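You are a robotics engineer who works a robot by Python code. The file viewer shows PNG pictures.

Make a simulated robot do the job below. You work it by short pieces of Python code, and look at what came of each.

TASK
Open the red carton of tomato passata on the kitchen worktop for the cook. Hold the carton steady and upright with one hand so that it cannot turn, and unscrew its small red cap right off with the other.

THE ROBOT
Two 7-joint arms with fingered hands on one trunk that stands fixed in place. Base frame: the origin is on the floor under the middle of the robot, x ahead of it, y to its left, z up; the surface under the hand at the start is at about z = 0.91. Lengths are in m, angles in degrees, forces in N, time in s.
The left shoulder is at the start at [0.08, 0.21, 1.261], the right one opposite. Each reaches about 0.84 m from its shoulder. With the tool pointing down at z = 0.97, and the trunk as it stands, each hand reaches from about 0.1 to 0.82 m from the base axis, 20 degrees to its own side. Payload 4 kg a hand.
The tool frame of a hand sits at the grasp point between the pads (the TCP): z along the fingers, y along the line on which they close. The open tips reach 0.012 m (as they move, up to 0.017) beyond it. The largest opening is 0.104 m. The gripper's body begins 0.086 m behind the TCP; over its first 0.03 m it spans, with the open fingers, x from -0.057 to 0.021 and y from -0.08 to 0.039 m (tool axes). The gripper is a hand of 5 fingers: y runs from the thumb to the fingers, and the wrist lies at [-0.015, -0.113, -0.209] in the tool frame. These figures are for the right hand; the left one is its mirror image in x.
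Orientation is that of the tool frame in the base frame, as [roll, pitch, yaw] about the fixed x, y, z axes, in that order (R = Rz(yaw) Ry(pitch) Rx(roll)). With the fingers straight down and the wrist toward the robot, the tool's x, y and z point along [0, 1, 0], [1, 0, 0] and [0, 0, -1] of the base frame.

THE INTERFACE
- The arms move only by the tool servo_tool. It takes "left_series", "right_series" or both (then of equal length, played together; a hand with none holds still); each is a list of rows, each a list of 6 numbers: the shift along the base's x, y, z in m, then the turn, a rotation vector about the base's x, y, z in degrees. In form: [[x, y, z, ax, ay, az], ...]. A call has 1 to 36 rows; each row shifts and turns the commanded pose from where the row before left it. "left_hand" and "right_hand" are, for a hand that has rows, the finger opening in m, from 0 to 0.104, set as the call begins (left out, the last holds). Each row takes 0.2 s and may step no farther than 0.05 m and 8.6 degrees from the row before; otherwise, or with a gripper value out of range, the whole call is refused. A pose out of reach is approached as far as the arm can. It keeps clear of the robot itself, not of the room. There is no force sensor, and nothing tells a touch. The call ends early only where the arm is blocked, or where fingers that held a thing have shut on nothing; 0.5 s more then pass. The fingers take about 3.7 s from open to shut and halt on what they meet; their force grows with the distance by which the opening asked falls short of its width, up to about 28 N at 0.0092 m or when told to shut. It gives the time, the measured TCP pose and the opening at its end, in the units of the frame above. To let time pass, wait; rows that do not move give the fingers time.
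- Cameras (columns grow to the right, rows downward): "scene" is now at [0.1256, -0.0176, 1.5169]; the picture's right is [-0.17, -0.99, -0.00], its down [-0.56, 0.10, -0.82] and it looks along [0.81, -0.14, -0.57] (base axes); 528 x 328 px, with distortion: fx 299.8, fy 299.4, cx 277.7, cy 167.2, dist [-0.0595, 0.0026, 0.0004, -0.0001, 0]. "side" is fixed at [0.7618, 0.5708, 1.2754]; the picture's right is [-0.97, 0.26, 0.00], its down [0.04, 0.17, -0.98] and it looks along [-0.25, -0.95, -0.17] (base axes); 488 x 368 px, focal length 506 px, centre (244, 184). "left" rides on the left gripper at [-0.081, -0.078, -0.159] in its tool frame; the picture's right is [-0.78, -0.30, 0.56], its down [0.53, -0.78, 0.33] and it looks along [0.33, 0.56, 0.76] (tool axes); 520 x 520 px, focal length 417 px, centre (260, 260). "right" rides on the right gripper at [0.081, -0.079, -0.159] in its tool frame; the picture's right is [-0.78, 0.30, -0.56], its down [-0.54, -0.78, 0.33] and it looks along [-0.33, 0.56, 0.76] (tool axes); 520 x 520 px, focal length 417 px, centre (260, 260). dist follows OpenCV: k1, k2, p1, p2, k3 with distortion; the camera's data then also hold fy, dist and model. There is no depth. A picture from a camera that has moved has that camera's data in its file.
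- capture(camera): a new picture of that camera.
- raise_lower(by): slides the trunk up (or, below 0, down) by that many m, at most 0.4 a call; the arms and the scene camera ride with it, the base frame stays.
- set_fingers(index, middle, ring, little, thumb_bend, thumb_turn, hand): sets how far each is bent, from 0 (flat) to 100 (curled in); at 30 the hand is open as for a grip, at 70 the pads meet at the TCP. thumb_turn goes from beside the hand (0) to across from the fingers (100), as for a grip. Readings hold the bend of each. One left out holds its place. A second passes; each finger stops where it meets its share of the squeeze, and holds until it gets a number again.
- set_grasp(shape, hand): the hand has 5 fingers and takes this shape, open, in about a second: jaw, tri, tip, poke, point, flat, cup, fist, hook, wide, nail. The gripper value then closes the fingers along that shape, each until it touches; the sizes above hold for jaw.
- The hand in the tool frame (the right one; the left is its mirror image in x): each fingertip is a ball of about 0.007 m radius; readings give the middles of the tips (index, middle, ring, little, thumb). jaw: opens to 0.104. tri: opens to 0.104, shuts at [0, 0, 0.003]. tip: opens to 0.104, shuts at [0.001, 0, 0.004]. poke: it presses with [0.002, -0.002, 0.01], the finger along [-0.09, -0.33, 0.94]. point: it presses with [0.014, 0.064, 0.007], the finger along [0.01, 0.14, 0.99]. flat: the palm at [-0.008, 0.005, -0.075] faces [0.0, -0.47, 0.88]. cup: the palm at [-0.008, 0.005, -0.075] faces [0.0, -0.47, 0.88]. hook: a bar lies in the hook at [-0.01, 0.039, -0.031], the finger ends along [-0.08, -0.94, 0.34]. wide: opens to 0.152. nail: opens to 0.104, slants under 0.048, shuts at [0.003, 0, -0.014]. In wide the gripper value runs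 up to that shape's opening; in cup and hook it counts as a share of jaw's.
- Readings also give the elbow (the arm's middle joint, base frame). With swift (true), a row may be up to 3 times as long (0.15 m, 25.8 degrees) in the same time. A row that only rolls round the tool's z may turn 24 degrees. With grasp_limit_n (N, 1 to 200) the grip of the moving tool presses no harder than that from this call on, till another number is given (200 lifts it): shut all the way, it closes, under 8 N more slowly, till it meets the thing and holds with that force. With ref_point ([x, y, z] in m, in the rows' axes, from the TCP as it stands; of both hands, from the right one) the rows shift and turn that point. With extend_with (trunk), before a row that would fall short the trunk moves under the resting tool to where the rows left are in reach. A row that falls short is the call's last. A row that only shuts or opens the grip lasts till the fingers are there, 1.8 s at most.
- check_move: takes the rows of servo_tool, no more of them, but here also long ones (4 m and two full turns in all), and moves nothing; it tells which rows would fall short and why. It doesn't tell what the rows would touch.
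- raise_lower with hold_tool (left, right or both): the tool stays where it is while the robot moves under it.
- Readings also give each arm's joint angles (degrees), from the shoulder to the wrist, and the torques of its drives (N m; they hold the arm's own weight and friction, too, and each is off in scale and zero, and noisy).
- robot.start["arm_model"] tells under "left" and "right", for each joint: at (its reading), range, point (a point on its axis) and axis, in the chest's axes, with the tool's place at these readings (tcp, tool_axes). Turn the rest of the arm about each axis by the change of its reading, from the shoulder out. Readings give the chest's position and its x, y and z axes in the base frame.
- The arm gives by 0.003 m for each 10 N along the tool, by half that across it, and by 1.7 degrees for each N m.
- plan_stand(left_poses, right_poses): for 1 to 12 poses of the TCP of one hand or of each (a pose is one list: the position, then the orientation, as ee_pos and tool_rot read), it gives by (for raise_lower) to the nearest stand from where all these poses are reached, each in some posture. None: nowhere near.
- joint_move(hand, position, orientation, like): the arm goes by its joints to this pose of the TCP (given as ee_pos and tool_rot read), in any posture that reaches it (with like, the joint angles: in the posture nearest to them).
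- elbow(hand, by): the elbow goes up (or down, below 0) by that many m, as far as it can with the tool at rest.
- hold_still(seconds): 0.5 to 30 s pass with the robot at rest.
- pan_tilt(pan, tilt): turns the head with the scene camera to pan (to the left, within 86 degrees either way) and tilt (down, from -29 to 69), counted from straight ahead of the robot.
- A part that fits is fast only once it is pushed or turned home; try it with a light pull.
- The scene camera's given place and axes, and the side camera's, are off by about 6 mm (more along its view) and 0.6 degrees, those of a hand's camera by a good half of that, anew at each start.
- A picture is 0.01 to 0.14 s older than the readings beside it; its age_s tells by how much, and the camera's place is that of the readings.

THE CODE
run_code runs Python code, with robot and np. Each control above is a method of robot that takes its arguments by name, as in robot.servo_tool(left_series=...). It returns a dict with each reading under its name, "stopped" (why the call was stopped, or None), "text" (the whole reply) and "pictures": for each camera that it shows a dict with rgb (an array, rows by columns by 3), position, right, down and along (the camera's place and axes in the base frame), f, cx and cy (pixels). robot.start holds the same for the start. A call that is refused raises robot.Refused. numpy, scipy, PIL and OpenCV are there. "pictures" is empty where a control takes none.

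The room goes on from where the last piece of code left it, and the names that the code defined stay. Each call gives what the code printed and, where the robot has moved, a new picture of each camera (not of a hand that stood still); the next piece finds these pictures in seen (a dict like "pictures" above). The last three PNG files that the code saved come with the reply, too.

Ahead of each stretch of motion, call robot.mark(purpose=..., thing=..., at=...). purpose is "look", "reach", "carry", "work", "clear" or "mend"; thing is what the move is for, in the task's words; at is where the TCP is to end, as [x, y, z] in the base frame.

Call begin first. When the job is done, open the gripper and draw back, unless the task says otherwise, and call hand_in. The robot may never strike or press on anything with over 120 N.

Request:
begin()

```text
The code runs in /workdir/runs/start0.
time: 0.0
left_ee_pos: [0.5305, 0.1011, 1.1849]
left_tool_rot: [-179.9, -0.1, 90.1]
left_gripper_width: 0.1039
left_shape: jaw
left_bend: [30.0, 30.0, 30.0, 30.0, 30.0, 97.0]
left_fingertips: [[-0.0057, 0.0583, 0.0023], [0.0099, 0.0588, 0.0038], [0.0285, 0.06, -0.0003], [0.0428, 0.0569, -0.0188], [-0.0002, -0.0585, 0.0017]]
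left_joint angles: [-34.5, 66.4, 23.9, 96.2, -35.7, -115.5, -11.6]
left_joint torques: [-1.21, 10.25, -1.71, 2.41, 0.19, 0.68, -0.09]
left_elbow: [0.2961, 0.0507, 1.1224]
right_ee_pos: [0.4344, -0.3872, 1.2488]
right_tool_rot: [-179.9, -0.1, 90.1]
right_gripper_width: 0.1038
right_shape: jaw
right_bend: [30.0, 30.0, 30.0, 30.0, 30.0, 97.0]
right_fingertips: [[0.0061, 0.0582, 0.0031], [-0.0109, 0.0587, 0.0036], [-0.0275, 0.0593, -0.0001], [-0.043, 0.0574, -0.0186], [-0.0001, -0.0593, 0.0026]]
right_joint angles: [67.3, 82.3, -32.0, 97.9, 71.8, -113.1, 14.0]
right_joint torques: [0.12, 8.32, 2.57, -0.17, -0.26, 0.85, -0.05]
right_elbow: [0.1835, -0.4855, 1.2054]
trunk travel left (down, up): [-0.636, 0.204]
chest position: [0.0021, -0.0018, 1.261]
chest axes: [[1.0, 0.0004, -0.0025], [-0.0004, 1.0, 0.0015], [0.0025, -0.0015, 1.0]]
head pan, tilt: [-9.5, 34.6]
at 0 s; pictures: scene, right, left, side
```

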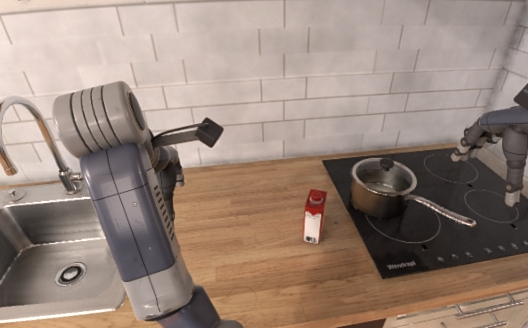

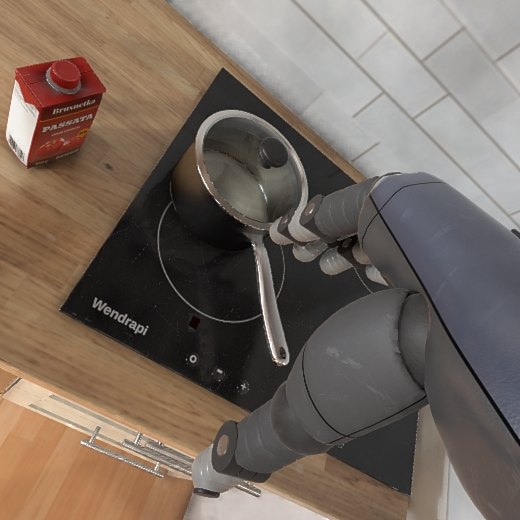

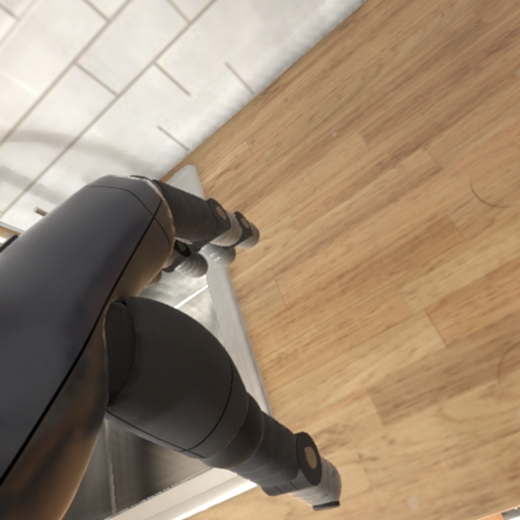

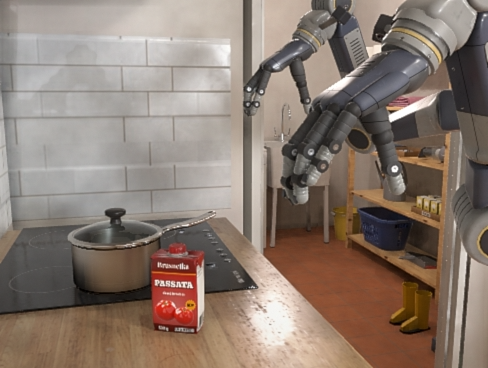

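```python
import numpy as np, cv2, json
from PIL import Image
from scipy.spatial.transform import Rotation as Rot
S=robot.start
print(S.keys())
P0=S['pictures']
for k,p in P0.items():
    print(k,{a:(b if a!='rgb' else b.shape) for a,b in p.items()})
print(json.dumps(S['arm_model'],default=lambda x:np.array(x).tolist()))
def crop(p,box,sc,name):
    im=Image.fromarray(p['rgb']).crop(box)
    im=im.resize((im.width*sc,im.height*sc),Image.BICUBIC); im.save(name)
crop(P0['scene'],(280,175,360,255),10,'a.png')
crop(P0['right'],(0,45,130,175),7,'b.png')
crop(P0['side'],(130,235,235,340),8,'c.png')
```

```text
dict_keys(['stopped', 'text', 'time', 'left_ee_pos', 'left_tool_rot', 'left_gripper_width', 'left_shape', 'left_bend', 'left_fingertips', 'left_joint angles', 'left_joint torques', 'left_elbow', 'right_ee_pos', 'right_tool_rot', 'right_gripper_width', 'right_shape', 'right_bend', 'right_fingertips', 'right_joint angles', 'right_joint torques', 'right_elbow', 'trunk travel left (down, up)', 'chest position', 'chest axes', 'head pan, tilt', 'pictures', 'arm_model'])
scene {'position': array([ 0.1256, -0.0176,  1.5169]), 'right': array([-0.1654, -0.9862, -0.001 ]), 'down': array([-0.5623,  0.0952, -0.8214]), 'along': array([ 0.8102, -0.1353, -0.5703]), 'f': 299.8, 'cx': 277.7, 'cy': 167.2, 'fy': 299.4, 'dist': array([-0.0595,  0.0026,  0.0004, -0.0001,  0.    ]), 'model': 'radial', 'age_s': 0.05, 'rgb': (328, 528, 3)}
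right {'position': array([ 0.3547, -0.3068,  1.4084]), 'right': array([ 0.2962, -0.777 ,  0.5554]), 'down': array([-0.7775, -0.5339, -0.3322]), 'along': array([ 0.5547, -0.3335, -0.7623]), 'f': 417.2, 'cx': 260.0, 'cy': 260.0, 'age_s': 0.035, 'rgb': (520, 520, 3)}
left {'position': array([0.4515, 0.0172, 1.3405]), 'right': array([-0.2968, -0.7757, -0.5569]), 'down': array([-0.7775,  0.5348, -0.3307]), 'along': array([ 0.5544,  0.3349, -0.7619]), 'f': 417.2, 'cx': 260.0, 'cy': 260.0, 'age_s': 0.04, 'rgb': (520, 520, 3)}
side {'position': array([0.7618, 0.5708, 1.2754]), 'right': array([-0.9661,  0.2583,  0.    ]), 'down': array([ 0.0448,  0.1674, -0.9849]), 'along': array([-0.2543, -0.9515, -0.1733]), 'f': 505.5, 'cx': 244.0, 'cy': 184.0, 'age_s': 0.097, 'rgb': (368, 488, 3)}
{"left": {"at": [-34.45, 66.36, 23.89, 96.21, -35.71, -115.45, -11.59], "range": [[-107.0, 107.0], [-66.0, 124.0], [-147.0, 147.0], [2.0, 147.0], [-164.0, 164.0], [-115.0, 115.0], [-172.0, 172.0]], "point": [[0.0766, 0.212, 0.07], [0.0768, 0.2119, 0.0], [0.1449, 0.1652, -0.0359], [0.2931, 0.0536, -0.1363], [0.3196, 0.0813, -0.046], [0.4103, 0.1186, 0.1329], [0.4526, 0.1186, 0.0772]], "axis": [[-0.0025, 0.0015, 1.0], [-0.5657, -0.8246, -0.0002], [-0.7564, 0.5189, 0.3983], [-0.3843, -0.8453, 0.3713], [-0.4444, -0.1832, -0.8769], [0.1603, -0.9793, 0.1234], [-0.6049, 0.0013, 0.7963]], "slides": [false, false, false, false, false, false, false], "tcp": [0.5245, 0.1033, -0.0759], "tool_axes": [[-0.0003, 1.0, -0.0019], [1.0, 0.0003, 0.0038], [0.0038, -0.0019, -1.0]]}, "right": {"at": [67.29, 82.28, -31.99, 97.85, 71.81, -113.1, 14.02], "range": [[-107.0, 107.0], [-66.0, 124.0], [-147.0, 147.0], [2.0, 147.0], [-164.0, 164.0], [-115.0, 115.0], [-172.0, 172.0]], "point": [[0.0766, -0.208, 0.0706], [0.0768, -0.2081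, 0.0006], [0.1113, -0.2904, -0.0113], [0.1811, -0.4844, -0.0559], [0.2175, -0.445, 0.0262], [0.314, -0.3992, 0.2], [0.3563, -0.3993, 0.1443]], "axis": [[0.0025, -0.0015, -1.0], [-0.9225, -0.3861, -0.0018], [0.3829, -0.9143, -0.1321], [-0.7562, -0.3923, 0.5236], [0.4733, 0.2245, 0.8518], [0.1931, -0.9699, 0.1484], [0.6049, -0.0014, -0.7963]], "slides": [false, false, false, false, false, false, false], "tcp": [0.4283, -0.3846, -0.0088], "tool_axes": [[-0.0001, 1.0, -0.0019], [1.0, 0.0002, 0.0038], [0.0038, -0.0019, -1.0]]}}
at 0 s; pictures: a.png, b.png, c.png
```

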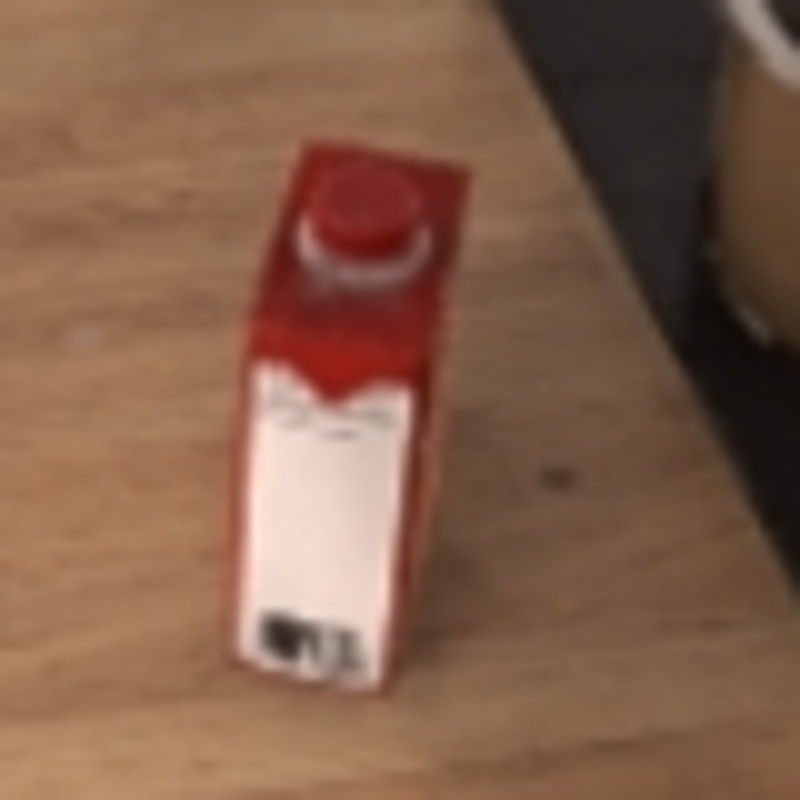

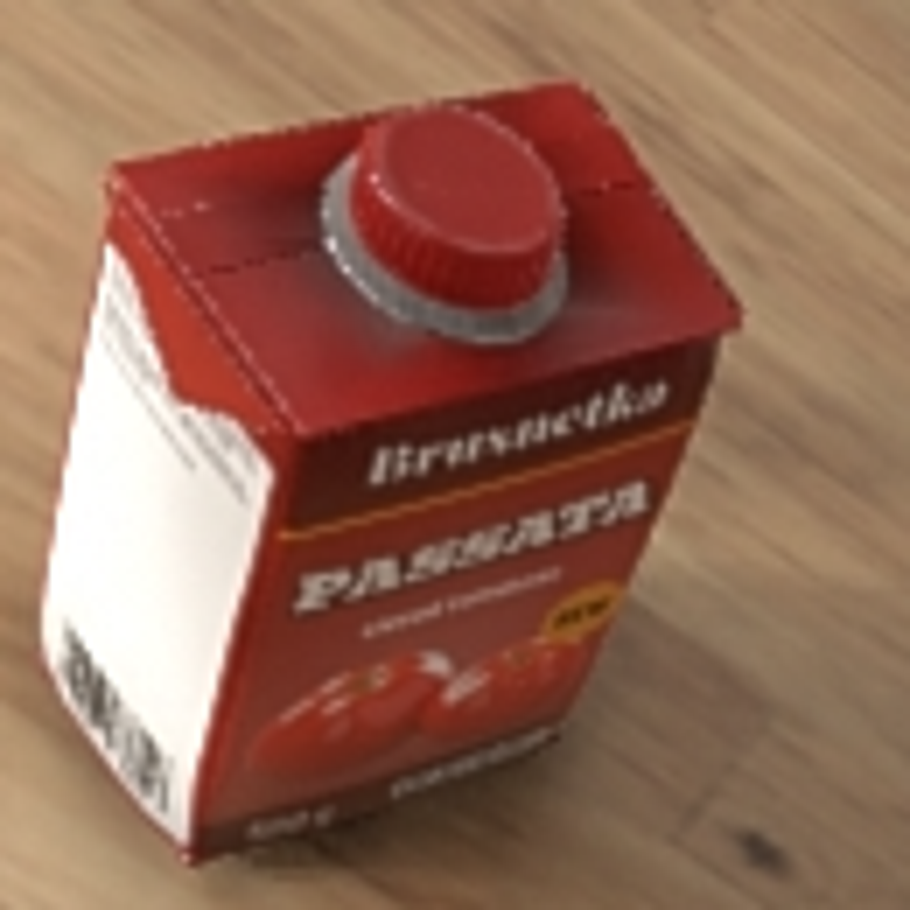

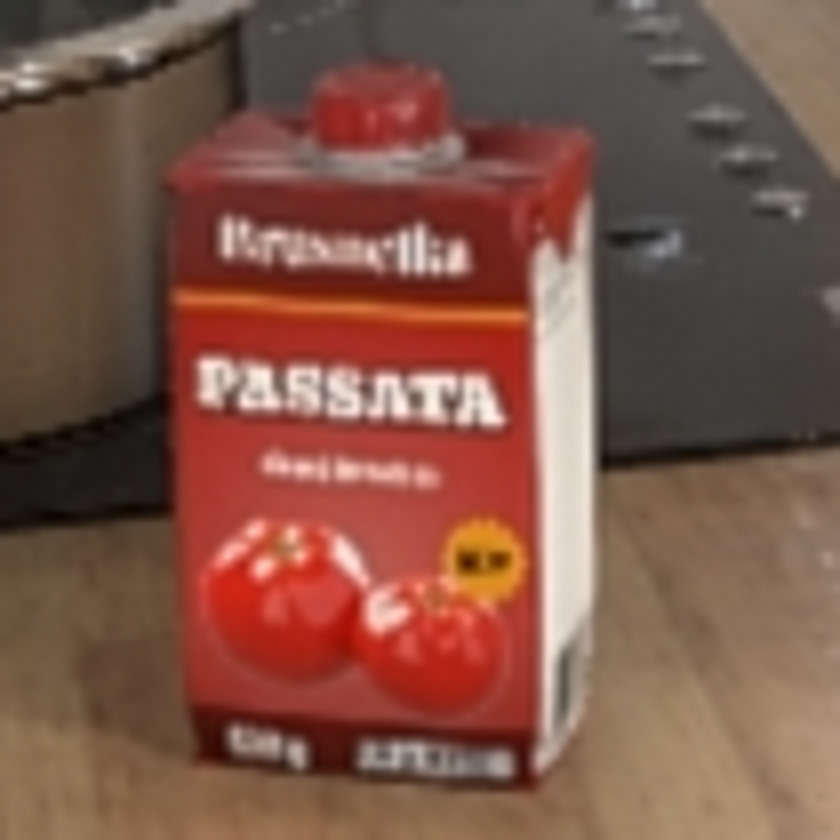

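```python
from scipy.optimize import least_squares
def proj(p,X):
    d=np.atleast_2d(X)-p['position']
    z=d@p['along']; x=d@p['right']/z; y=d@p['down']/z
    if 'dist' in p:
        k1,k2,p1,p2,k3=p['dist']; r2=x*x+y*y; g=1+k1*r2+k2*r2**2+k3*r2**3
        x,y=x*g+2*p1*x*y+p2*(r2+2*x*x), y*g+p1*(r2+2*y*y)+2*p2*x*y
    return np.c_[p['cx']+p['f']*x,p['cy']+p.get('fy',p['f'])*y]
def ray(p,uv):
    x=(uv[0]-p['cx'])/p['f']; y=(uv[1]-p['cy'])/p.get('fy',p['f'])
    if 'dist' in p:
        x,y=cv2.undistortPoints(np.array([[[x,y]]],float),np.eye(3),np.array(p['dist'],float))[0,0]
    d=p['along']+x*p['right']+y*p['down']; return d/np.linalg.norm(d)
def onz(p,uv,z):
    d=ray(p,uv); return p['position']+d*(z-p['position'][2])/d[2]
def tri(obs):
    A=np.zeros((3,3));b=np.zeros(3)
    for p,uv in obs:
        d=ray(p,uv);M=np.eye(3)-np.outer(d,d);A+=M;b+=M@p['position']
    X=np.linalg.solve(A,b)
    return X,[ (proj(p,X)[0]-uv).round(1) for p,uv in obs]
cr={'scene':((280,175),10),'right':((0,45),7),'side':((130,235),8)}
def U(c,uv): return np.array(uv)/cr[c][1]+cr[c][0]
# (far+/near-, left+/right-, top1/bottom0)
ob={'scene':{(1,1,1):(303,141),(1,-1,1):(472,166),(-1,-1,1):(432,345),(-1,1,1):(250,320),(-1,1,0):(228,665),(-1,-1,0):(388,700),'cap':(366,190)},
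'right':{(-1,1,1):(108,165),(1,1,1):(578,82),(1,-1,1):(745,320),(-1,-1,1):(298,438),(-1,-1,0):(190,865),(-1,1,0):(42,650),(1,-1,0):(560,745),'cap':(468,180)},
'side':{(1,1,1):(165,180),(-1,1,1):(535,195),(-1,-1,1):(595,130),(1,-1,1):(245,113),(1,1,0):(195,765),(-1,1,0):(535,795),'cap':(382,82)}}
for k in ob['right']:
    o=[(P0[c],U(c,ob[c][k])) for c in ob if k in ob[c]]
    if len(o)>1: print(k,*tri(o))
def pt(q,k):
    x,y,yaw,L,W,z0,z1,cx,cy,cz=q[:10]
    if k=='cap': return np.array([cx,cy,cz])
    u=np.array([np.cos(yaw),np.sin(yaw),0]);v=np.array([-u[1],u[0],0])
    return np.array([x,y,z1 if k[2] else z0])+u*k[0]*L/2+v*k[1]*W/2
def adj(p,e):
    R=Rot.from_rotvec(e[3:6]).as_matrix(); q=dict(p); q['position']=p['position']+e[:3]
    for a in('right','down','along'): q[a]=R@p[a]
    return q
def res(q):
    r=[]
    for i,c in enumerate(ob):
        e=q[10+6*i:16+6*i]; p=adj(P0[c],e)
        for k,uv in ob[c].items(): r+=list((proj(p,pt(q,k))[0]-U(c,uv))/0.8)
        s=0.55 if c=='right' else 1
        r+=list(e[:3]/(0.004*s))+list(e[3:]/np.radians(0.4*s))
    r.append((q[5]-0.91)/0.004)
    return np.array(r)
f=least_squares(res,np.r_[0.6,-0.2,-0.3,0.07,0.05,0.91,1.03,0.6,-0.2,1.05,np.zeros(18)],x_scale='jac')
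print(f.x[:10].round(4),np.degrees(f.x[2]),f.cost); print(f.x[10:].reshape(3,6).round(4))
print(np.sqrt(np.diag(np.linalg.inv(f.jac.T@f.jac)))[:10].round(4))
print('knob',tri([(P0['scene'],(386,163)),(P0['right'],(272,151)),(P0['side'],(115,211))]))
print('handle end',tri([(P0['scene'],(474,223)),(P0['right'],(283,362)),(P0['side'],(214,213))]))
for uv in [(322,160),(382,278),(200,322),(330,305),(200,167)]: print(uv,onz(P0['scene'],uv,0.91))
```

```text
(-1, 1, 1) [ 0.64255873 -0.16448289  1.0323526 ] [array([-2.2, -0.8]), array([-0.4,  8.5]), array([-1.8, -2.7])]
(1, 1, 1) [ 0.70927978 -0.19548701  1.03082857] [array([-1.9, -1. ]), array([-0.8,  7.7]), array([-1.4, -2.5])]
(1, -1, 1) [ 0.69022692 -0.23449532  1.03148738] [array([-2.1, -0.7]), array([-0.7,  7.5]), array([-1.5, -2.6])]
(-1, -1, 1) [ 0.62405478 -0.20371033  1.03246384] [array([-2.4,  0. ]), array([0.2, 7.4]), array([-2., -3.])]
(-1, -1, 0) [ 0.62153462 -0.20376552  0.91911852] [array([-1.4, -2.3]), array([-1. ,  5.8])]
(-1, 1, 0) [ 0.64498274 -0.16470304  0.9092971 ] [array([-2.4, -1.2]), array([-0.7,  7.5]), array([-2. , -2.3])]
cap [ 0.66690013 -0.19935441  1.04671537] [array([-2. , -0.4]), array([-0.7,  7.5]), array([-1.8, -2.8])]
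[ 0.6703 -0.1964 -0.4498  0.0722  0.0434  0.9111  1.0324  0.6706 -0.1965
  1.0471] -25.773808019425857 9.253728441520913
[[ 0.0018  0.0033  0.0002  0.0053 -0.0054  0.0042]
 [-0.0012 -0.0007 -0.0007 -0.0007  0.004   0.0006]
 [ 0.002  -0.0008  0.001  -0.0035 -0.0018  0.004 ]]
[0.0033 0.0026 0.0079 0.0007 0.0006 0.003  0.0026 0.0034 0.0026 0.0027]
knob (array([ 0.75717168, -0.42476381,  1.05488262]), [array([-1.7, -0.9]), array([-0.6,  5.1]), array([-0.5, -1.2])])
handle end (array([ 0.53671198, -0.55681193,  1.00887794]), [array([-1.9,  0.6]), array([-0.6,  4.4]), array([-1.7, -1.6])])
(322, 160) [ 1.00650249 -0.33008054  0.91      ]
(382, 278) [ 0.49863017 -0.32682901  0.91      ]
(200, 322) [0.46277774 0.0886663  0.91      ]
(330, 305) [ 0.45541638 -0.18646378  0.91      ]
(200, 167) [1.0353417  0.11161016 0.91      ]
at 0 s; pictures: none, as the robot has not moved
```

```python
C=np.array([0.6703,-0.1964]); yawC=-25.8
def RL(yaw,th):
    a=np.radians(yaw);t=np.radians(th)
    u=np.array([np.cos(a),np.sin(a),0]);v=np.array([-u[1],u[0],0])
    z=-v*np.cos(t)+np.array([0,0,-np.sin(t)]); y=u; x=np.cross(y,z)
    return np.c_[x,y,z]
def rpy(R): return Rot.from_matrix(R).as_euler('xyz',degrees=True)
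def RM(e): return Rot.from_euler('xyz',e,degrees=True).as_matrix()
def RR(yaw): return RM([180,0,yaw])
for d in (0,4,7,10):
  for th in (15,25):
    R=RL(yawC+d,th); p=np.r_[C,0.985]+0.003*R[:,2]
    w=p+R@[0.015,-0.113,-0.209]
    r=robot.plan_stand(left_poses=[list(p)+list(rpy(R))],right_poses=[[C[0],C[1],1.046,180,0,y] for y in (15,50,85,120,150)])
    print(d,th,w.round(3),[round(np.linalg.norm(w-[0.079,0.21,1.261-h]),3) for h in (0,0.1,0.14,0.18)],r['text'][:300])
for y in range(-10,190,15):
    w=np.r_[C,1.046]+RR(y)@[-0.015,-0.113,-0.209]
    print(y,[round(np.linalg.norm(w-[0.079,-0.21,1.261-h]),3) for h in (0,0.1,0.14,0.18)])
r=robot.check_move(right_series=[[0.236,0.191,-0.15,0,0,-70],[0,0,-0.05,0,0,0],[0,0,0,0,0,135]]);print(r)
```

```text
0 15 [0.657 0.035 1.024] [np.float64(0.649), np.float64(0.619), np.float64(0.611), np.float64(0.606)] by: None
0 25 [0.653 0.027 1.058] [np.float64(0.635), np.float64(0.611), np.float64(0.605), np.float64(0.603)] by: None
4 15 [0.641 0.034 1.024] [np.float64(0.635), np.float64(0.604), np.float64(0.597), np.float64(0.591)] by: None
4 25 [0.637 0.025 1.058] [np.float64(0.622), np.float64(0.597), np.float64(0.591), np.float64(0.588)] by: None
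7 15 [0.629 0.032 1.024] [np.float64(0.625), np.float64(0.594), np.float64(0.586), np.float64(0.581)] by: None
7 25 [0.626 0.023 1.058] [np.float64(0.612), np.float64(0.587), np.float64(0.581), np.float64(0.578)] by: None
10 15 [0.617 0.03  1.024] [np.float64(0.615), np.float64(0.584), np.float64(0.576), np.float64(0.57)] by: None
10 25 [0.614 0.02  1.058] [np.float64(0.603), np.float64(0.577), np.float64(0.571), np.float64(0.568)] by: None
-10 [np.float64(0.61), np.float64(0.617), np.float64(0.624), np.float64(0.634)]
5 [np.float64(0.58), np.float64(0.588), np.float64(0.595), np.float64(0.606)]
20 [np.float64(0.551), np.float64(0.559), np.float64(0.567), np.float64(0.577)]
35 [np.float64(0.523), np.float64(0.532), np.float64(0.54), np.float64(0.552)]
50 [np.float64(0.501), np.float64(0.509), np.float64(0.518), np.float64(0.53)]
65 [np.float64(0.485), np.float64(0.494), np.float64(0.503), np.float64(0.515)]
80 [np.float64(0.478), np.float64(0.487), np.float64(0.496), np.float64(0.508)]
95 [np.float64(0.48), np.float64(0.489), np.float64(0.499), np.float64(0.511)]
110 [np.float64(0.492), np.float64(0.501), np.float64(0.51), np.float64(0.522)]
125 [np.float64(0.511), np.float64(0.52), np.float64(0.529), np.float64(0.54)]
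140 [np.float64(0.537), np.float64(0.545), np.float64(0.553), np.float64(0.564)]
155 [np.float64(0.565), np.float64(0.573), np.float64(0.581), np.float64(0.591)]
170 [np.float64(0.595), np.float64(0.602), np.float64(0.61), np.float64(0.62)]
185 [np.float64(0.624), np.float64(0.631), np.float64(0.638), np.float64(0.648)]
{'stopped': None, 'text': 'every row is in reach\nright fingertips at the last pose, as now bent (base frame): [[0.688, -0.141, 1.047], [0.704, -0.147, 1.046], [0.72, -0.154, 1.05], [0.732, -0.163, 1.069], [0.644, -0.25, 1.048]]', 'every row is in reach': '', 'right fingertips at the last pose, as now bent (base frame)': [[0.688, -0.141, 1.047], [0.704, -0.147, 1.046], [0.72, -0.154, 1.05], [0.732, -0.163, 1.069], [0.644, -0.25, 1.048]], 'pictures': {}}
at 0 s; pictures: scene, side
```

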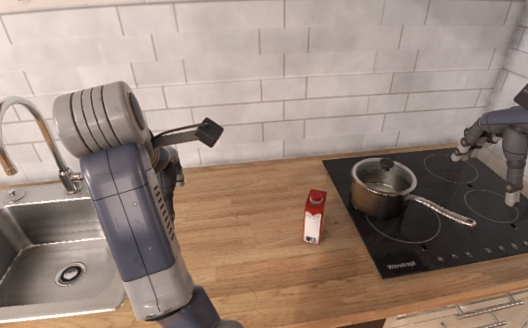

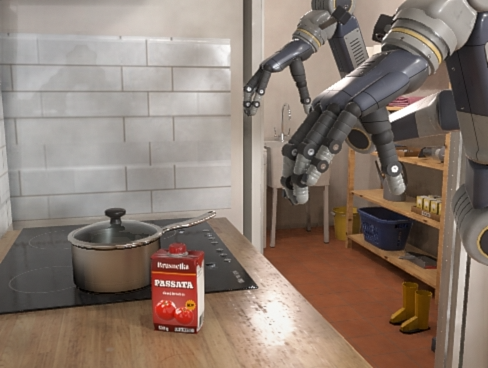

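```python
import time
for d in (4,7,10,15,20,90):
  for th in (15,25,35):
    R=RL(yawC+d,th); p=np.r_[C,0.985]+0.003*R[:,2]
    r=robot.plan_stand(left_poses=[[float(x) for x in list(p)+list(rpy(R))]])
    print(d,th,r['text'][:300])
for ys in ([15],[30],[85],[135],[150],[30,85,140]):
    r=robot.plan_stand(right_poses=[[C[0],C[1],1.046,180,0,y] for y in ys]); print(ys,r['text'])
```

```text
4 15 by: None
4 25 by: None
4 35 by: None
7 15 by: None
7 25 by: None
7 35 by: None
10 15 by: -0.2
10 25 by: -0.2
10 35 by: -0.2
15 15 by: -0.2
15 25 by: -0.2
15 35 by: -0.1
20 15 by: -0.2
20 25 by: -0.2
20 35 by: -0.1
90 15 by: -0.2
90 25 by: -0.2
90 35 by: None
[15] by: 0.0
[30] by: 0.0
[85] by: 0.0
[135] by: 0.0
[150] by: 0.0
[30, 85, 140] by: 0.0
at 0 s; pictures: scene, side
```

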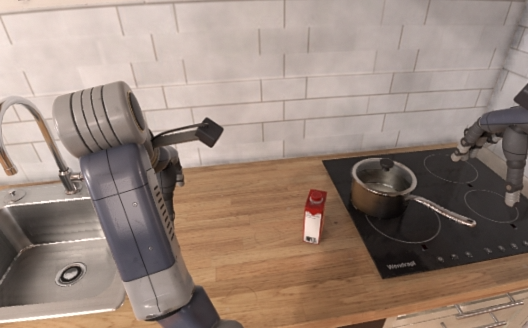

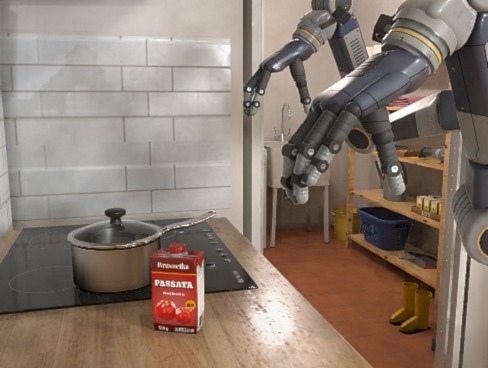

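```python
for y in (160,165,168,171,175):
    r=robot.check_move(right_series=[[0.236,0.191,-0.15,0,0,-70],[0,0,-0.053,0,0,0],[0,0,0,0,0,y-20.1]]);print(y,r['text'].split('right fingertips')[0])
AM=S['arm_model']; CH0=np.array(S['chest position']); CA=np.array(S['chest axes']).T
def fk(side,q,ch):
    m=AM[side]; R=np.eye(3); t=np.zeros(3); pts=[]
    for i in range(7):
        a=np.array(m['axis'][i]);a/=np.linalg.norm(a);p=np.array(m['point'][i])
        pts.append(ch+CA@(R@p+t))
        Ri=Rot.from_rotvec(a*np.radians(q[i]-m['at'][i])).as_matrix()
        t=t+R@(p-Ri@p); R=R@Ri
    return ch+CA@(R@np.array(m['tcp'])+t), CA@R@np.array(m['tool_axes']).T, np.array(pts)
def ik(side,p,R,q0,ch):
    rg=np.array(AM[side]['range'])
    def r(q):
        a,B,_=fk(side,q,ch); return np.r_[(a-p)*1000,np.degrees(Rot.from_matrix(B@R.T).as_rotvec())*3,(q-q0)*0.02]
    f=least_squares(r,np.clip(q0,rg[:,0]+.1,rg[:,1]-.1),bounds=(rg[:,0],rg[:,1])); return f.x,np.linalg.norm(f.fun[:6])
def interp(p0,R0,p1,R1,s):
    return p0+(p1-p0)*s, Rot.from_rotvec(Rot.from_matrix(R1@R0.T).as_rotvec()*s).as_matrix()@R0
h=0.15; ch=CH0-[0,0,h]
q=np.array(S['left_joint angles']); p0,R0,_=fk('left',q,ch); print(p0)
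R=RL(yawC+7,22); pg=np.r_[C,0.985]+0.003*R[:,2]; pp=pg-0.09*R[:,2]
for s in np.linspace(0,1,6):
    q,e=ik('left',*interp(p0,R0,pp,R,s),q,ch); P=fk('left',q,ch)[2]; print(q.round(),round(e,1),P[3].round(3),P[5].round(3))
q,e=ik('left',pg,R,q,ch); P=fk('left',q,ch)[2]; print(q.round(),round(e,1),P[3].round(3),P[5].round(3))
q=np.array(S['right_joint angles']); p0,R0,_=fk('right',q,ch); print(p0)
for s in np.linspace(0,1,5):
    q,e=ik('right',*interp(p0,R0,np.r_[C,1.1],RR(20),s),q,ch); P=fk('right',q,ch)[2]; print(q.round(),round(e,1),P[3].round(3),P[5].round(3))
for y in range(20,170,15):
    q,e=ik('right',np.r_[C,1.046],RR(y),q,ch); P=fk('right',q,ch)[2]; print(y,q.round(),round(e,1),P[3].round(3),P[5].round(3))
```

```text
160 every row is in reach

165 every row is in reach

168 every row is in reach

171 every row is in reach

175 every row is in reach

[0.52615314 0.10133596 1.03409534]
[ -35.   67.   25.   96.  -37. -115.  -12.] 0.0 [0.293 0.048 0.976] [0.413 0.117 1.243]
[ -36.   71.   34.   87.  -28. -110.   -7.] 0.0 [0.296 0.037 0.997] [0.457 0.127 1.234]
[ -36.   74.   43.   77.  -19. -103.   -2.] 0.0 [0.301 0.032 1.015] [0.504 0.134 1.212]
[-34.  77.  51.  65. -10. -95.  -0.] 0.0 [0.311 0.036 1.03 ] [0.553 0.135 1.178]
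[-29.  79.  58.  48.  -2. -84.  -1.] 0.0 [0.326 0.051 1.046] [0.603 0.126 1.134]
[-19.  83.  66.  20.   6. -70.  -5.] 0.0 [0.353 0.095 1.067] [0.653 0.105 1.082]
[-29.  79.  66.  22.   7. -62.  -6.] 0.0 [0.327 0.053 1.047] [0.626 0.026 1.048]
[ 0.4304494  -0.38617524  1.10063139]
[  67.   82.  -32.   98.   72. -113.   14.] 0.0 [ 0.183 -0.486  1.054] [ 0.317 -0.401  1.31 ]
[  55.   88.  -41.   95.   58. -113.   37.] 0.0 [ 0.241 -0.462  1.083] [ 0.377 -0.319  1.31 ]
[  40.   94.  -51.   84.   49. -115.   57.] 0.0 [ 0.298 -0.416  1.119] [ 0.449 -0.238  1.309]
[  24.  101.  -62.   62.   45. -115.   73.] 0.0 [ 0.344 -0.345  1.158] [ 0.529 -0.163  1.309]
[  -3.  107.  -69.   19.   37. -109.   78.] 0.0 [ 0.369 -0.216  1.19 ] [ 0.617 -0.095  1.309]
20 [   2.  100.  -69.   30.   37. -109.   84.] 0.0 [ 0.375 -0.241  1.154] [ 0.617 -0.095  1.255]
35 [  10.   98.  -67.   43.   40. -105.   75.] 0.0 [ 0.37  -0.279  1.143] [ 0.593 -0.112  1.255]
50 [  16.   96.  -65.   52.   43. -100.   65.] 0.0 [ 0.362 -0.31   1.134] [ 0.574 -0.135  1.255]
65 [ 21.  94. -63.  58.  47. -94.  52.] 0.0 [ 0.352 -0.334  1.124] [ 0.561 -0.162  1.255]
80 [ 25.  93. -60.  60.  52. -88.  37.] 0.0 [ 0.344 -0.352  1.114] [ 0.556 -0.191  1.255]
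95 [ 27.  91. -57.  60.  59. -84.  20.] 0.0 [ 0.339 -0.361  1.106] [ 0.559 -0.221  1.255]
110 [ 28.  90. -53.  56.  66. -83.   2.] 0.0 [ 0.338 -0.363  1.1  ] [ 0.569 -0.249  1.255]
125 [ 26.  90. -50.  48.  73. -84. -18.] 0.0 [ 0.342 -0.356  1.1  ] [ 0.586 -0.274  1.255]
140 [ 23.  92. -47.  37.  79. -88. -38.] 0.0 [ 0.35 -0.34  1.11] [ 0.609 -0.293  1.255]
155 [ 17.  97. -45.  21.  82. -94. -59.] 0.0 [ 0.361 -0.312  1.134] [ 0.636 -0.306  1.255]
at 0 s; pictures: scene, side
```

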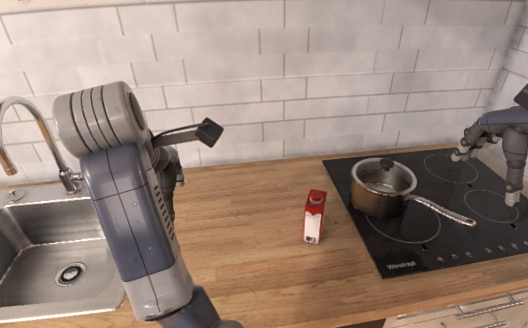

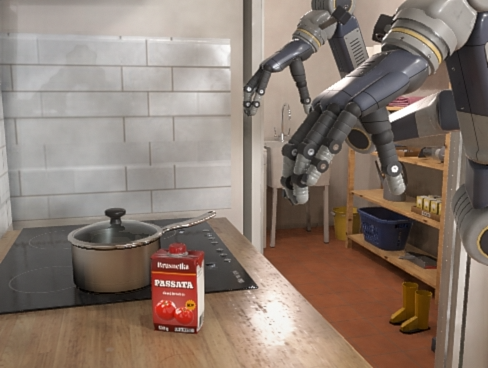

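```python
def st(r,keys=('ee_pos','tool_rot','gripper_width','bend','fingertips','joint angles','joint torques','elbow')):
    global last
    last=r
    print('stopped',r['stopped'],'t',r['time'],'chest',r['chest position'])
    for s in('left','right'):
        for k in keys: print(' ',s,k,r[s+'_'+k])
def pose(side): return np.array(last[side+'_ee_pos'],float),RM(last[side+'_tool_rot'])
def rows_from(ps):
    return [[float(x) for x in np.r_[b[0]-a[0],np.degrees(Rot.from_matrix(b[1]@a[1].T).as_rotvec())]] for a,b in zip(ps[:-1],ps[1:])]
def ease(n,ramp=3):
    w=np.minimum(1,np.minimum(np.arange(1,n+1),np.arange(n,0,-1))/ramp); return np.r_[0,np.cumsum(w)/w.sum()]
RLg=RL(yawC+8,22); pLg=np.r_[C,0.985]+0.003*RLg[:,2]; pLp=pLg-0.075*RLg[:,2]
robot.mark(purpose='reach',thing='red carton of tomato passata',at=[float(x) for x in pLg])
r=robot.raise_lower(by=-0.15)
r=robot.set_grasp(shape='tri',hand='right'); st(r)
pRp=np.r_[C,1.095]
ss=ease(16)
Lr=rows_from([interp(*pose('left'),pLp,RLg,s) for s in ss]); Rr=rows_from([interp(*pose('right'),pRp,RR(28),s) for s in ss])
print(np.linalg.norm(np.array(Lr)[:,3:],axis=1).max())
print(robot.check_move(left_series=Lr+rows_from([(pLp,RLg),(pLg,RLg)])+[[0]*6],right_series=Rr+[[0,0,-0.049,0,0,0],[0,0,0,0,0,122]])['text'])
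```

```text
stopped None t 3.2 chest [0.0023, -0.0014, 1.1122]
  left ee_pos [0.5313, 0.0999, 1.0329]
  left tool_rot [-179.9, -0.1, 90.1]
  left gripper_width 0.1039
  left bend [30.0, 30.0, 30.0, 30.0, 30.0, 97.0]
  left fingertips [[-0.0057, 0.0583, 0.0023], [0.0099, 0.0588, 0.0038], [0.0285, 0.06, -0.0003], [0.0428, 0.0569, -0.0188], [-0.0002, -0.0585, 0.0017]]
  left joint angles [-34.5, 66.3, 24.0, 96.1, -35.8, -115.3, -11.6]
  left joint torques [-1.16, 9.79, -1.88, 2.59, 0.27, 0.74, -0.02]
  left elbow [0.2972, 0.0519, 0.9738]
  right ee_pos [0.4334, -0.3874, 1.1]
  right tool_rot [-179.9, -0.1, 90.1]
  right gripper_width 0.1023
  right bend [31.0, 30.0, 94.0, 93.0, 30.0, 97.0]
  right fingertips [[0.0077, 0.0577, 0.0024], [-0.0097, 0.0589, 0.0039], [-0.0246, -0.0084, -0.0521], [-0.037, -0.0088, -0.0573], [-0.0001, -0.0593, 0.0026]]
  right joint angles [67.3, 82.2, -32.1, 97.8, 71.8, -113.0, 14.0]
  right joint torques [0.4, 8.31, 2.39, -0.14, -0.3, 0.82, -0.1]
  right elbow [0.1843, -0.4827, 1.053]
5.008773611462127
every row is in reach
left fingertips at the last pose, as now bent (base frame): [[0.721, -0.22, 0.989], [0.724, -0.215, 0.973], [0.728, -0.206, 0.958], [0.732, -0.183, 0.952], [0.611, -0.181, 0.983]]
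right fingertips at the last pose, as now bent (base frame): [[0.692, -0.142, 1.042], [0.707, -0.15, 1.041], [0.686, -0.216, 1.098], [0.697, -0.223, 1.102], [0.64, -0.248, 1.043]]
at 3 s; pictures: scene, right, left, side
```

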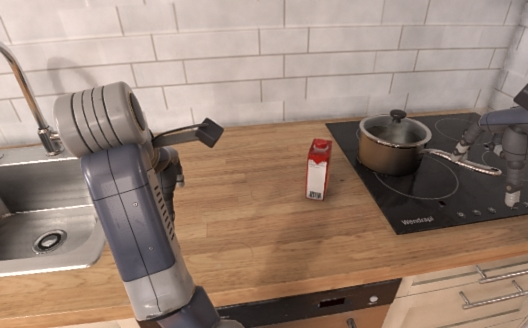

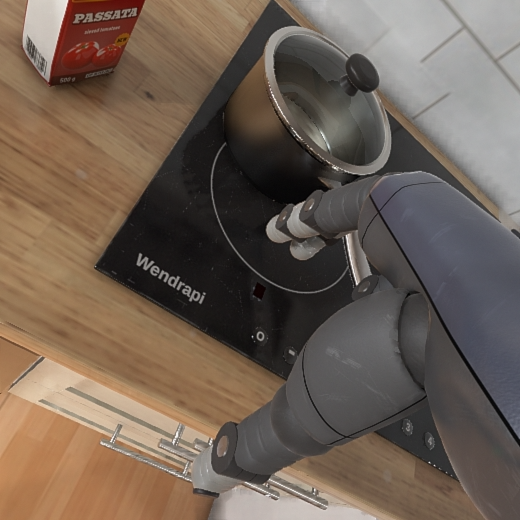

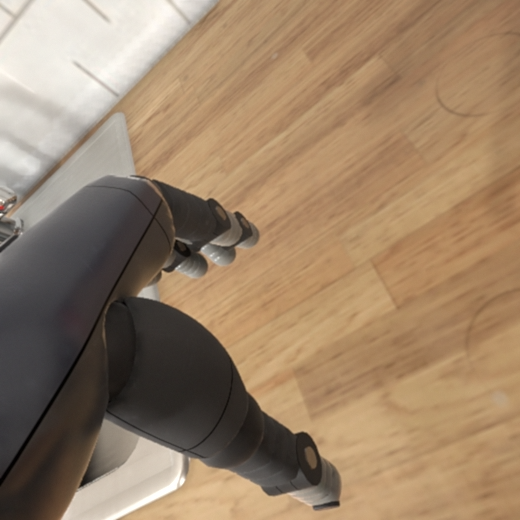

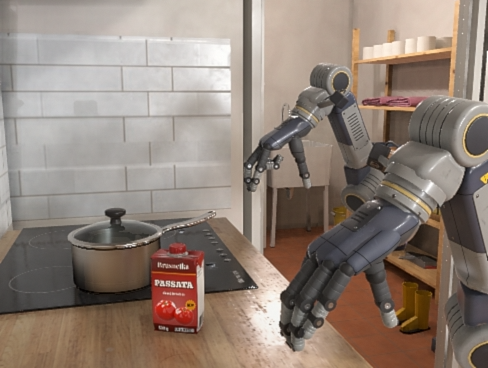

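```python
P1=dict(seen)
robot.mark(purpose='reach',thing='red carton of tomato passata and its small red cap',at=[float(x) for x in pLp])
r=robot.servo_tool(left_series=Lr,right_series=Rr,left_hand=0.104,right_hand=0.056); st(r)
```

```text
stopped None t 7.7 chest [0.0045, -0.0011, 1.1109]
  left ee_pos [0.6869, -0.1309, 1.0132]
  left tool_rot [-179.8, 68.1, 72.1]
  left gripper_width 0.1039
  left bend [30.0, 30.0, 30.0, 30.0, 30.0, 97.0]
  left fingertips [[-0.0057, 0.0583, 0.0023], [0.0099, 0.0588, 0.0038], [0.0285, 0.06, -0.0003], [0.0428, 0.0569, -0.0188], [-0.0002, -0.0585, 0.0017]]
  left joint angles [-25.4, 81.4, 68.8, 29.3, 3.6, -72.3, -5.2]
  left joint torques [-1.54, 13.57, -1.13, 2.16, 0.94, 0.18, -0.09]
  left elbow [0.3397, 0.0676, 1.0584]
  right ee_pos [0.6707, -0.1963, 1.0953]
  right tool_rot [179.8, 0.0, 28.0]
  right gripper_width 0.0551
  right bend [49.0, 48.0, 95.0, 96.0, 49.0, 100.0]
  right fingertips [[0.0089, 0.0346, 0.0037], [-0.0075, 0.0349, 0.0044], [-0.0249, -0.0077, -0.0547], [-0.0368, -0.0083, -0.0617], [0.0007, -0.0355, 0.0033]]
  right joint angles [5.4, 107.3, -77.1, 33.0, 49.4, -107.6, 77.9]
  right joint torques [0.4, 11.27, 0.91, -0.2, -1.18, 0.18, -0.03]
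  right elbow [0.3642, -0.2552, 1.1973]
at 8 s; pictures: scene, right, left, side
```

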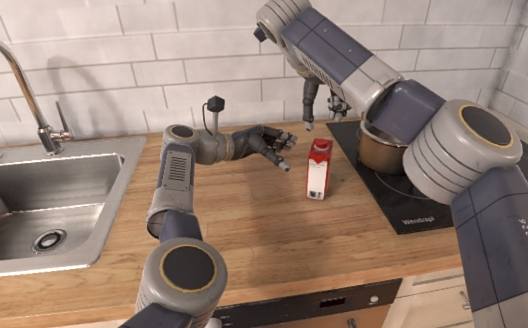

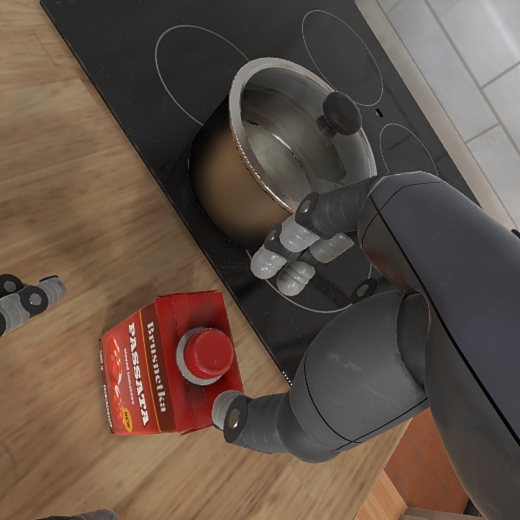

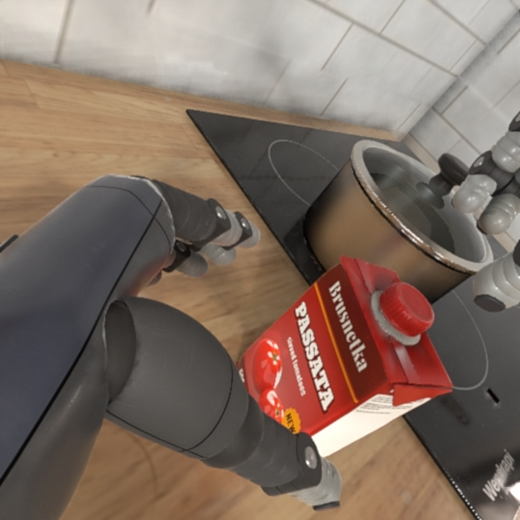

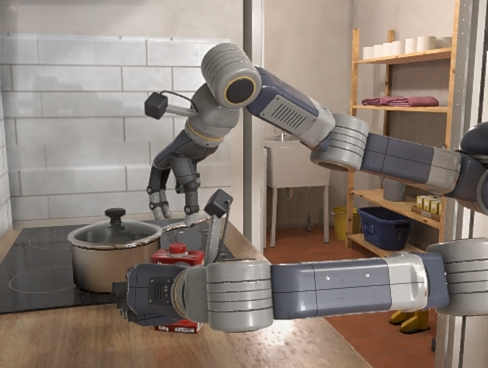

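```python
P2=dict(seen); R2=last
def ov(p,box,sc,name,pts=(),circ=()):
    im=Image.fromarray(p['rgb']).crop(box); im=np.array(im.resize((im.width*sc,im.height*sc),Image.BICUBIC))
    for X in pts:
        u=(proj(p,X)[0]-box[:2])*sc; cv2.drawMarker(im,tuple(int(x) for x in u),(0,255,0),cv2.MARKER_CROSS,10,1)
    for X,rad in circ:
        a=np.linspace(0,2*np.pi,60); u=(proj(p,np.array(X)+rad*np.c_[np.cos(a),np.sin(a),0*a])-box[:2])*sc
        cv2.polylines(im,[u.astype(np.int32)],True,(0,255,255),1)
    Image.fromarray(im).save(name)
q0=f.x[:10].copy()
cs=[pt(q0,(a,b,c)) for a in(1,-1) for b in (1,-1) for c in (0,1)]
def tips(r,s): return np.array(r[s+'_ee_pos'])+np.array(r[s+'_fingertips'])@RM(r[s+'_tool_rot']).T
T=list(tips(last,'right')[[0,1,4]])+list(tips(last,'left'))
ov(P2['right'],(90,230,320,450),4,'a.png',cs+T,[(q0[7:],0.0135)])
ov(P2['left'],(290,170,520,420),4,'b.png',cs+T,[(q0[7:],0.0135)])
ov(P2['scene'],(260,95,360,205),8,'c.png',cs+T,[(q0[7:],0.0135)])
```

```text
at 8 s; pictures: a.png, b.png, c.png
```

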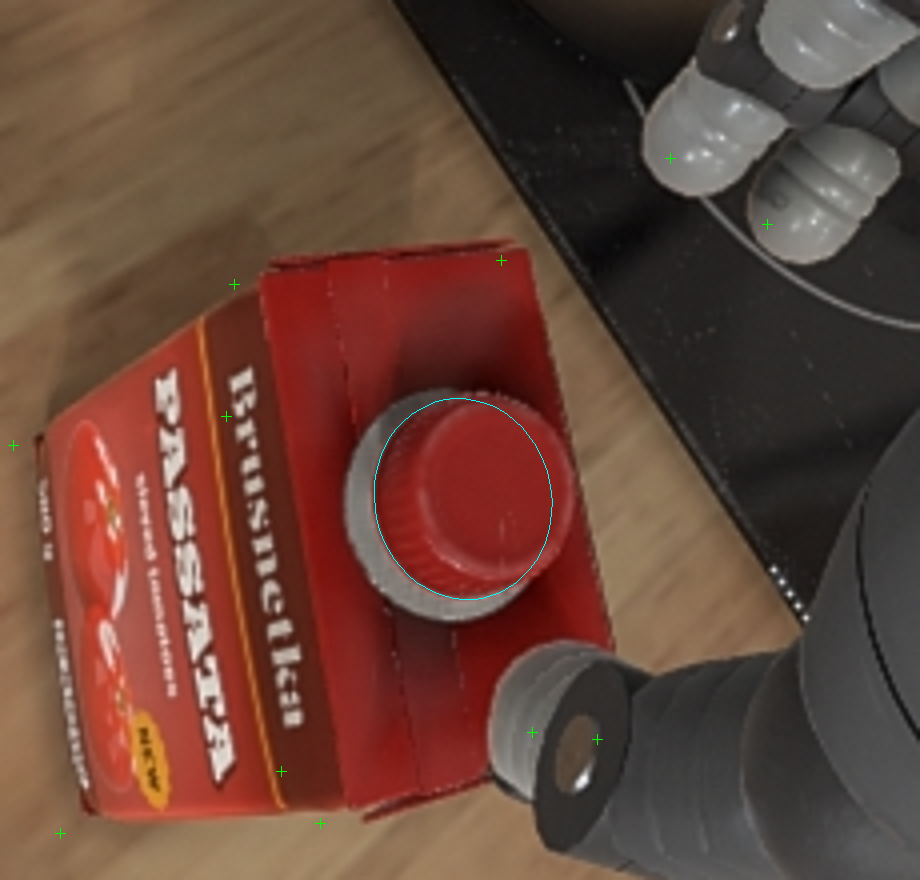

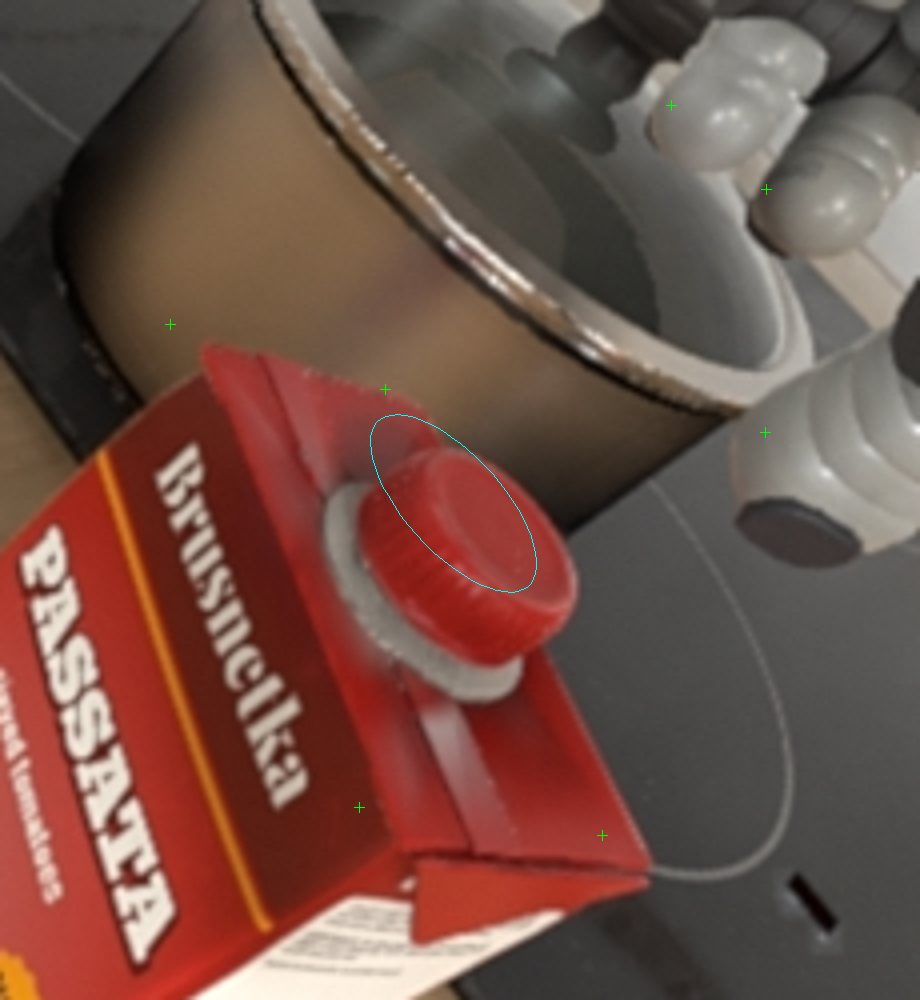

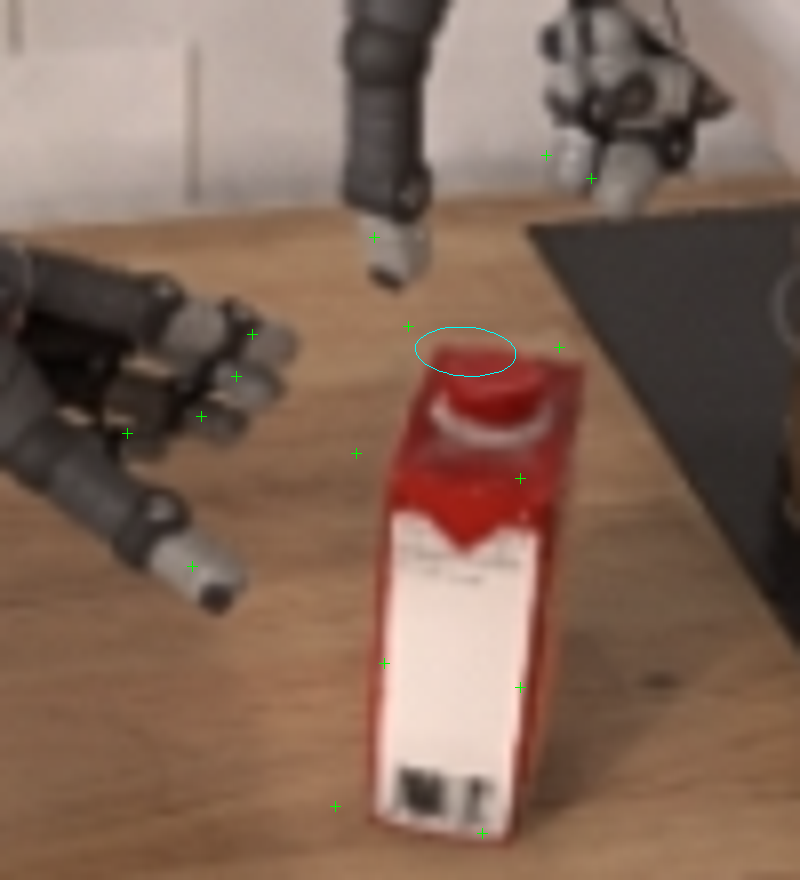

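```python
def adjc(p,e):
    B=np.c_[p['right'],p['down'],p['along']]; B2=B@Rot.from_rotvec(e[3:6]).as_matrix(); q=dict(p)
    q['position']=p['position']+B@e[:3]; q['right'],q['down'],q['along']=B2.T; return q
O=[]
for c in ob:
    for k,uv in ob[c].items(): O.append((c,P0[c],k,U(c,uv),1.0))
def add(c,p,org,sc,d,sig):
    for k,uv in d: O.append((c,p,k,np.array(uv)/sc+org,sig))
TR=tips(R2,'right');TL=tips(R2,'left')
add('right',P2['right'],(90,230),4,[((1,1,1),(262,272)),((1,-1,1),(526,249)),((-1,1,1),(348,808)),((1,1,0),(36,436)),((-1,1,0),(86,815)),('cap',(497,487))],1.0)
add('right',P2['right'],(90,230),4,[(TR[0],(697,143)),(TR[1],(800,211)),(TR[4],(558,720))],1.5)
add('left',P2['left'],(290,170),4,[((1,1,1),(205,345)),((-1,1,1),(395,848)),((-1,-1,1),(652,865)),((1,-1,1),(425,408)),('cap',(497,532))],1.0)
add('left',P2['left'],(290,170),4,[(TR[0],(705,120)),(TR[1],(808,202)),(TR[4],(805,460))],2.0)
add('left',P2['left'],(0,0),1,[(TL[0],(248,236))],2.0)
add('scene',P2['scene'],(260,95),8,[((1,1,1),(436,350)),((1,-1,1),(586,366)),((-1,1,1),(388,478)),((-1,-1,1),(552,500)),((-1,1,0),(367,822)),((-1,-1,0),(518,846)),('cap',(493,372)),
 (TR[4],(398,255)),(TR[1],(615,197)),(TR[0],(570,172)),(TL[0],(277,345)),(TL[1],(262,388)),(TL[2],(228,425)),(TL[4],(218,578))],0.8)
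cams=['scene','right','left','side']
def res2(q):
    r=[]
    for c,p,k,uv,sg in O:
        i=cams.index(c); X=k if isinstance(k,np.ndarray) else pt(q,k)
        r+=list((proj(adjc(p,q[10+6*i:16+6*i]),X)[0]-uv)/sg)
    for i,c in enumerate(cams):
        e=q[10+6*i:16+6*i]; s=0.55 if c in('right','left') else 1
        r+=list(e[:3]/(0.005*s))+list(e[3:]/np.radians(0.5*s))
    r.append((q[5]-0.91)/0.004)
    return np.array(r)
g=least_squares(res2,np.r_[q0,np.zeros(24)],x_scale='jac'); q1=g.x[:10]
E={c:g.x[10+6*i:16+6*i] for i,c in enumerate(cams)}
print(q1.round(4),np.degrees(q1[2]),g.cost,len(g.fun)); print({c:e.round(4) for c,e in E.items()})
print(np.sqrt(np.diag(np.linalg.inv(g.jac.T@g.jac)))[:10].round(4))
def cam(c,P=None): return adjc((P or seen)[c],E[c])
cs=[pt(q1,(a,b,c)) for a in(1,-1) for b in (1,-1) for c in (0,1)]
cc=[(q1[7:]-[0,0,0.001],0.013),(q1[7:]-[0,0,0.011],0.0135),(np.r_[q1[7:9],q1[6]+0.001],0.0165)]
ov(cam('right'),(150,290,270,410),8,'a.png',cs+T,cc)
ov(cam('left'),(340,250,460,370),8,'b.png',cs+T,cc)
```

```text
[ 0.6688 -0.1976 -0.4508  0.0721  0.0438  0.9109  1.0318  0.6687 -0.1976
  1.0465] -25.828629068439913 23.845800167428525 133
{'scene': array([-0.0029, -0.0028, -0.0035,  0.0016, -0.0066,  0.0027]), 'right': array([-0.003 ,  0.0006,  0.0013, -0.0083,  0.0008, -0.0001]), 'left': array([-0.0014, -0.0021,  0.0033, -0.0019, -0.0066, -0.0015]), 'side': array([-0.0019, -0.0008,  0.0011,  0.0031, -0.0032,  0.0024])}
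[0.0004 0.0005 0.005  0.0004 0.0004 0.001  0.0006 0.0005 0.0007 0.0007]
at 8 s; pictures: a.png, b.png
```

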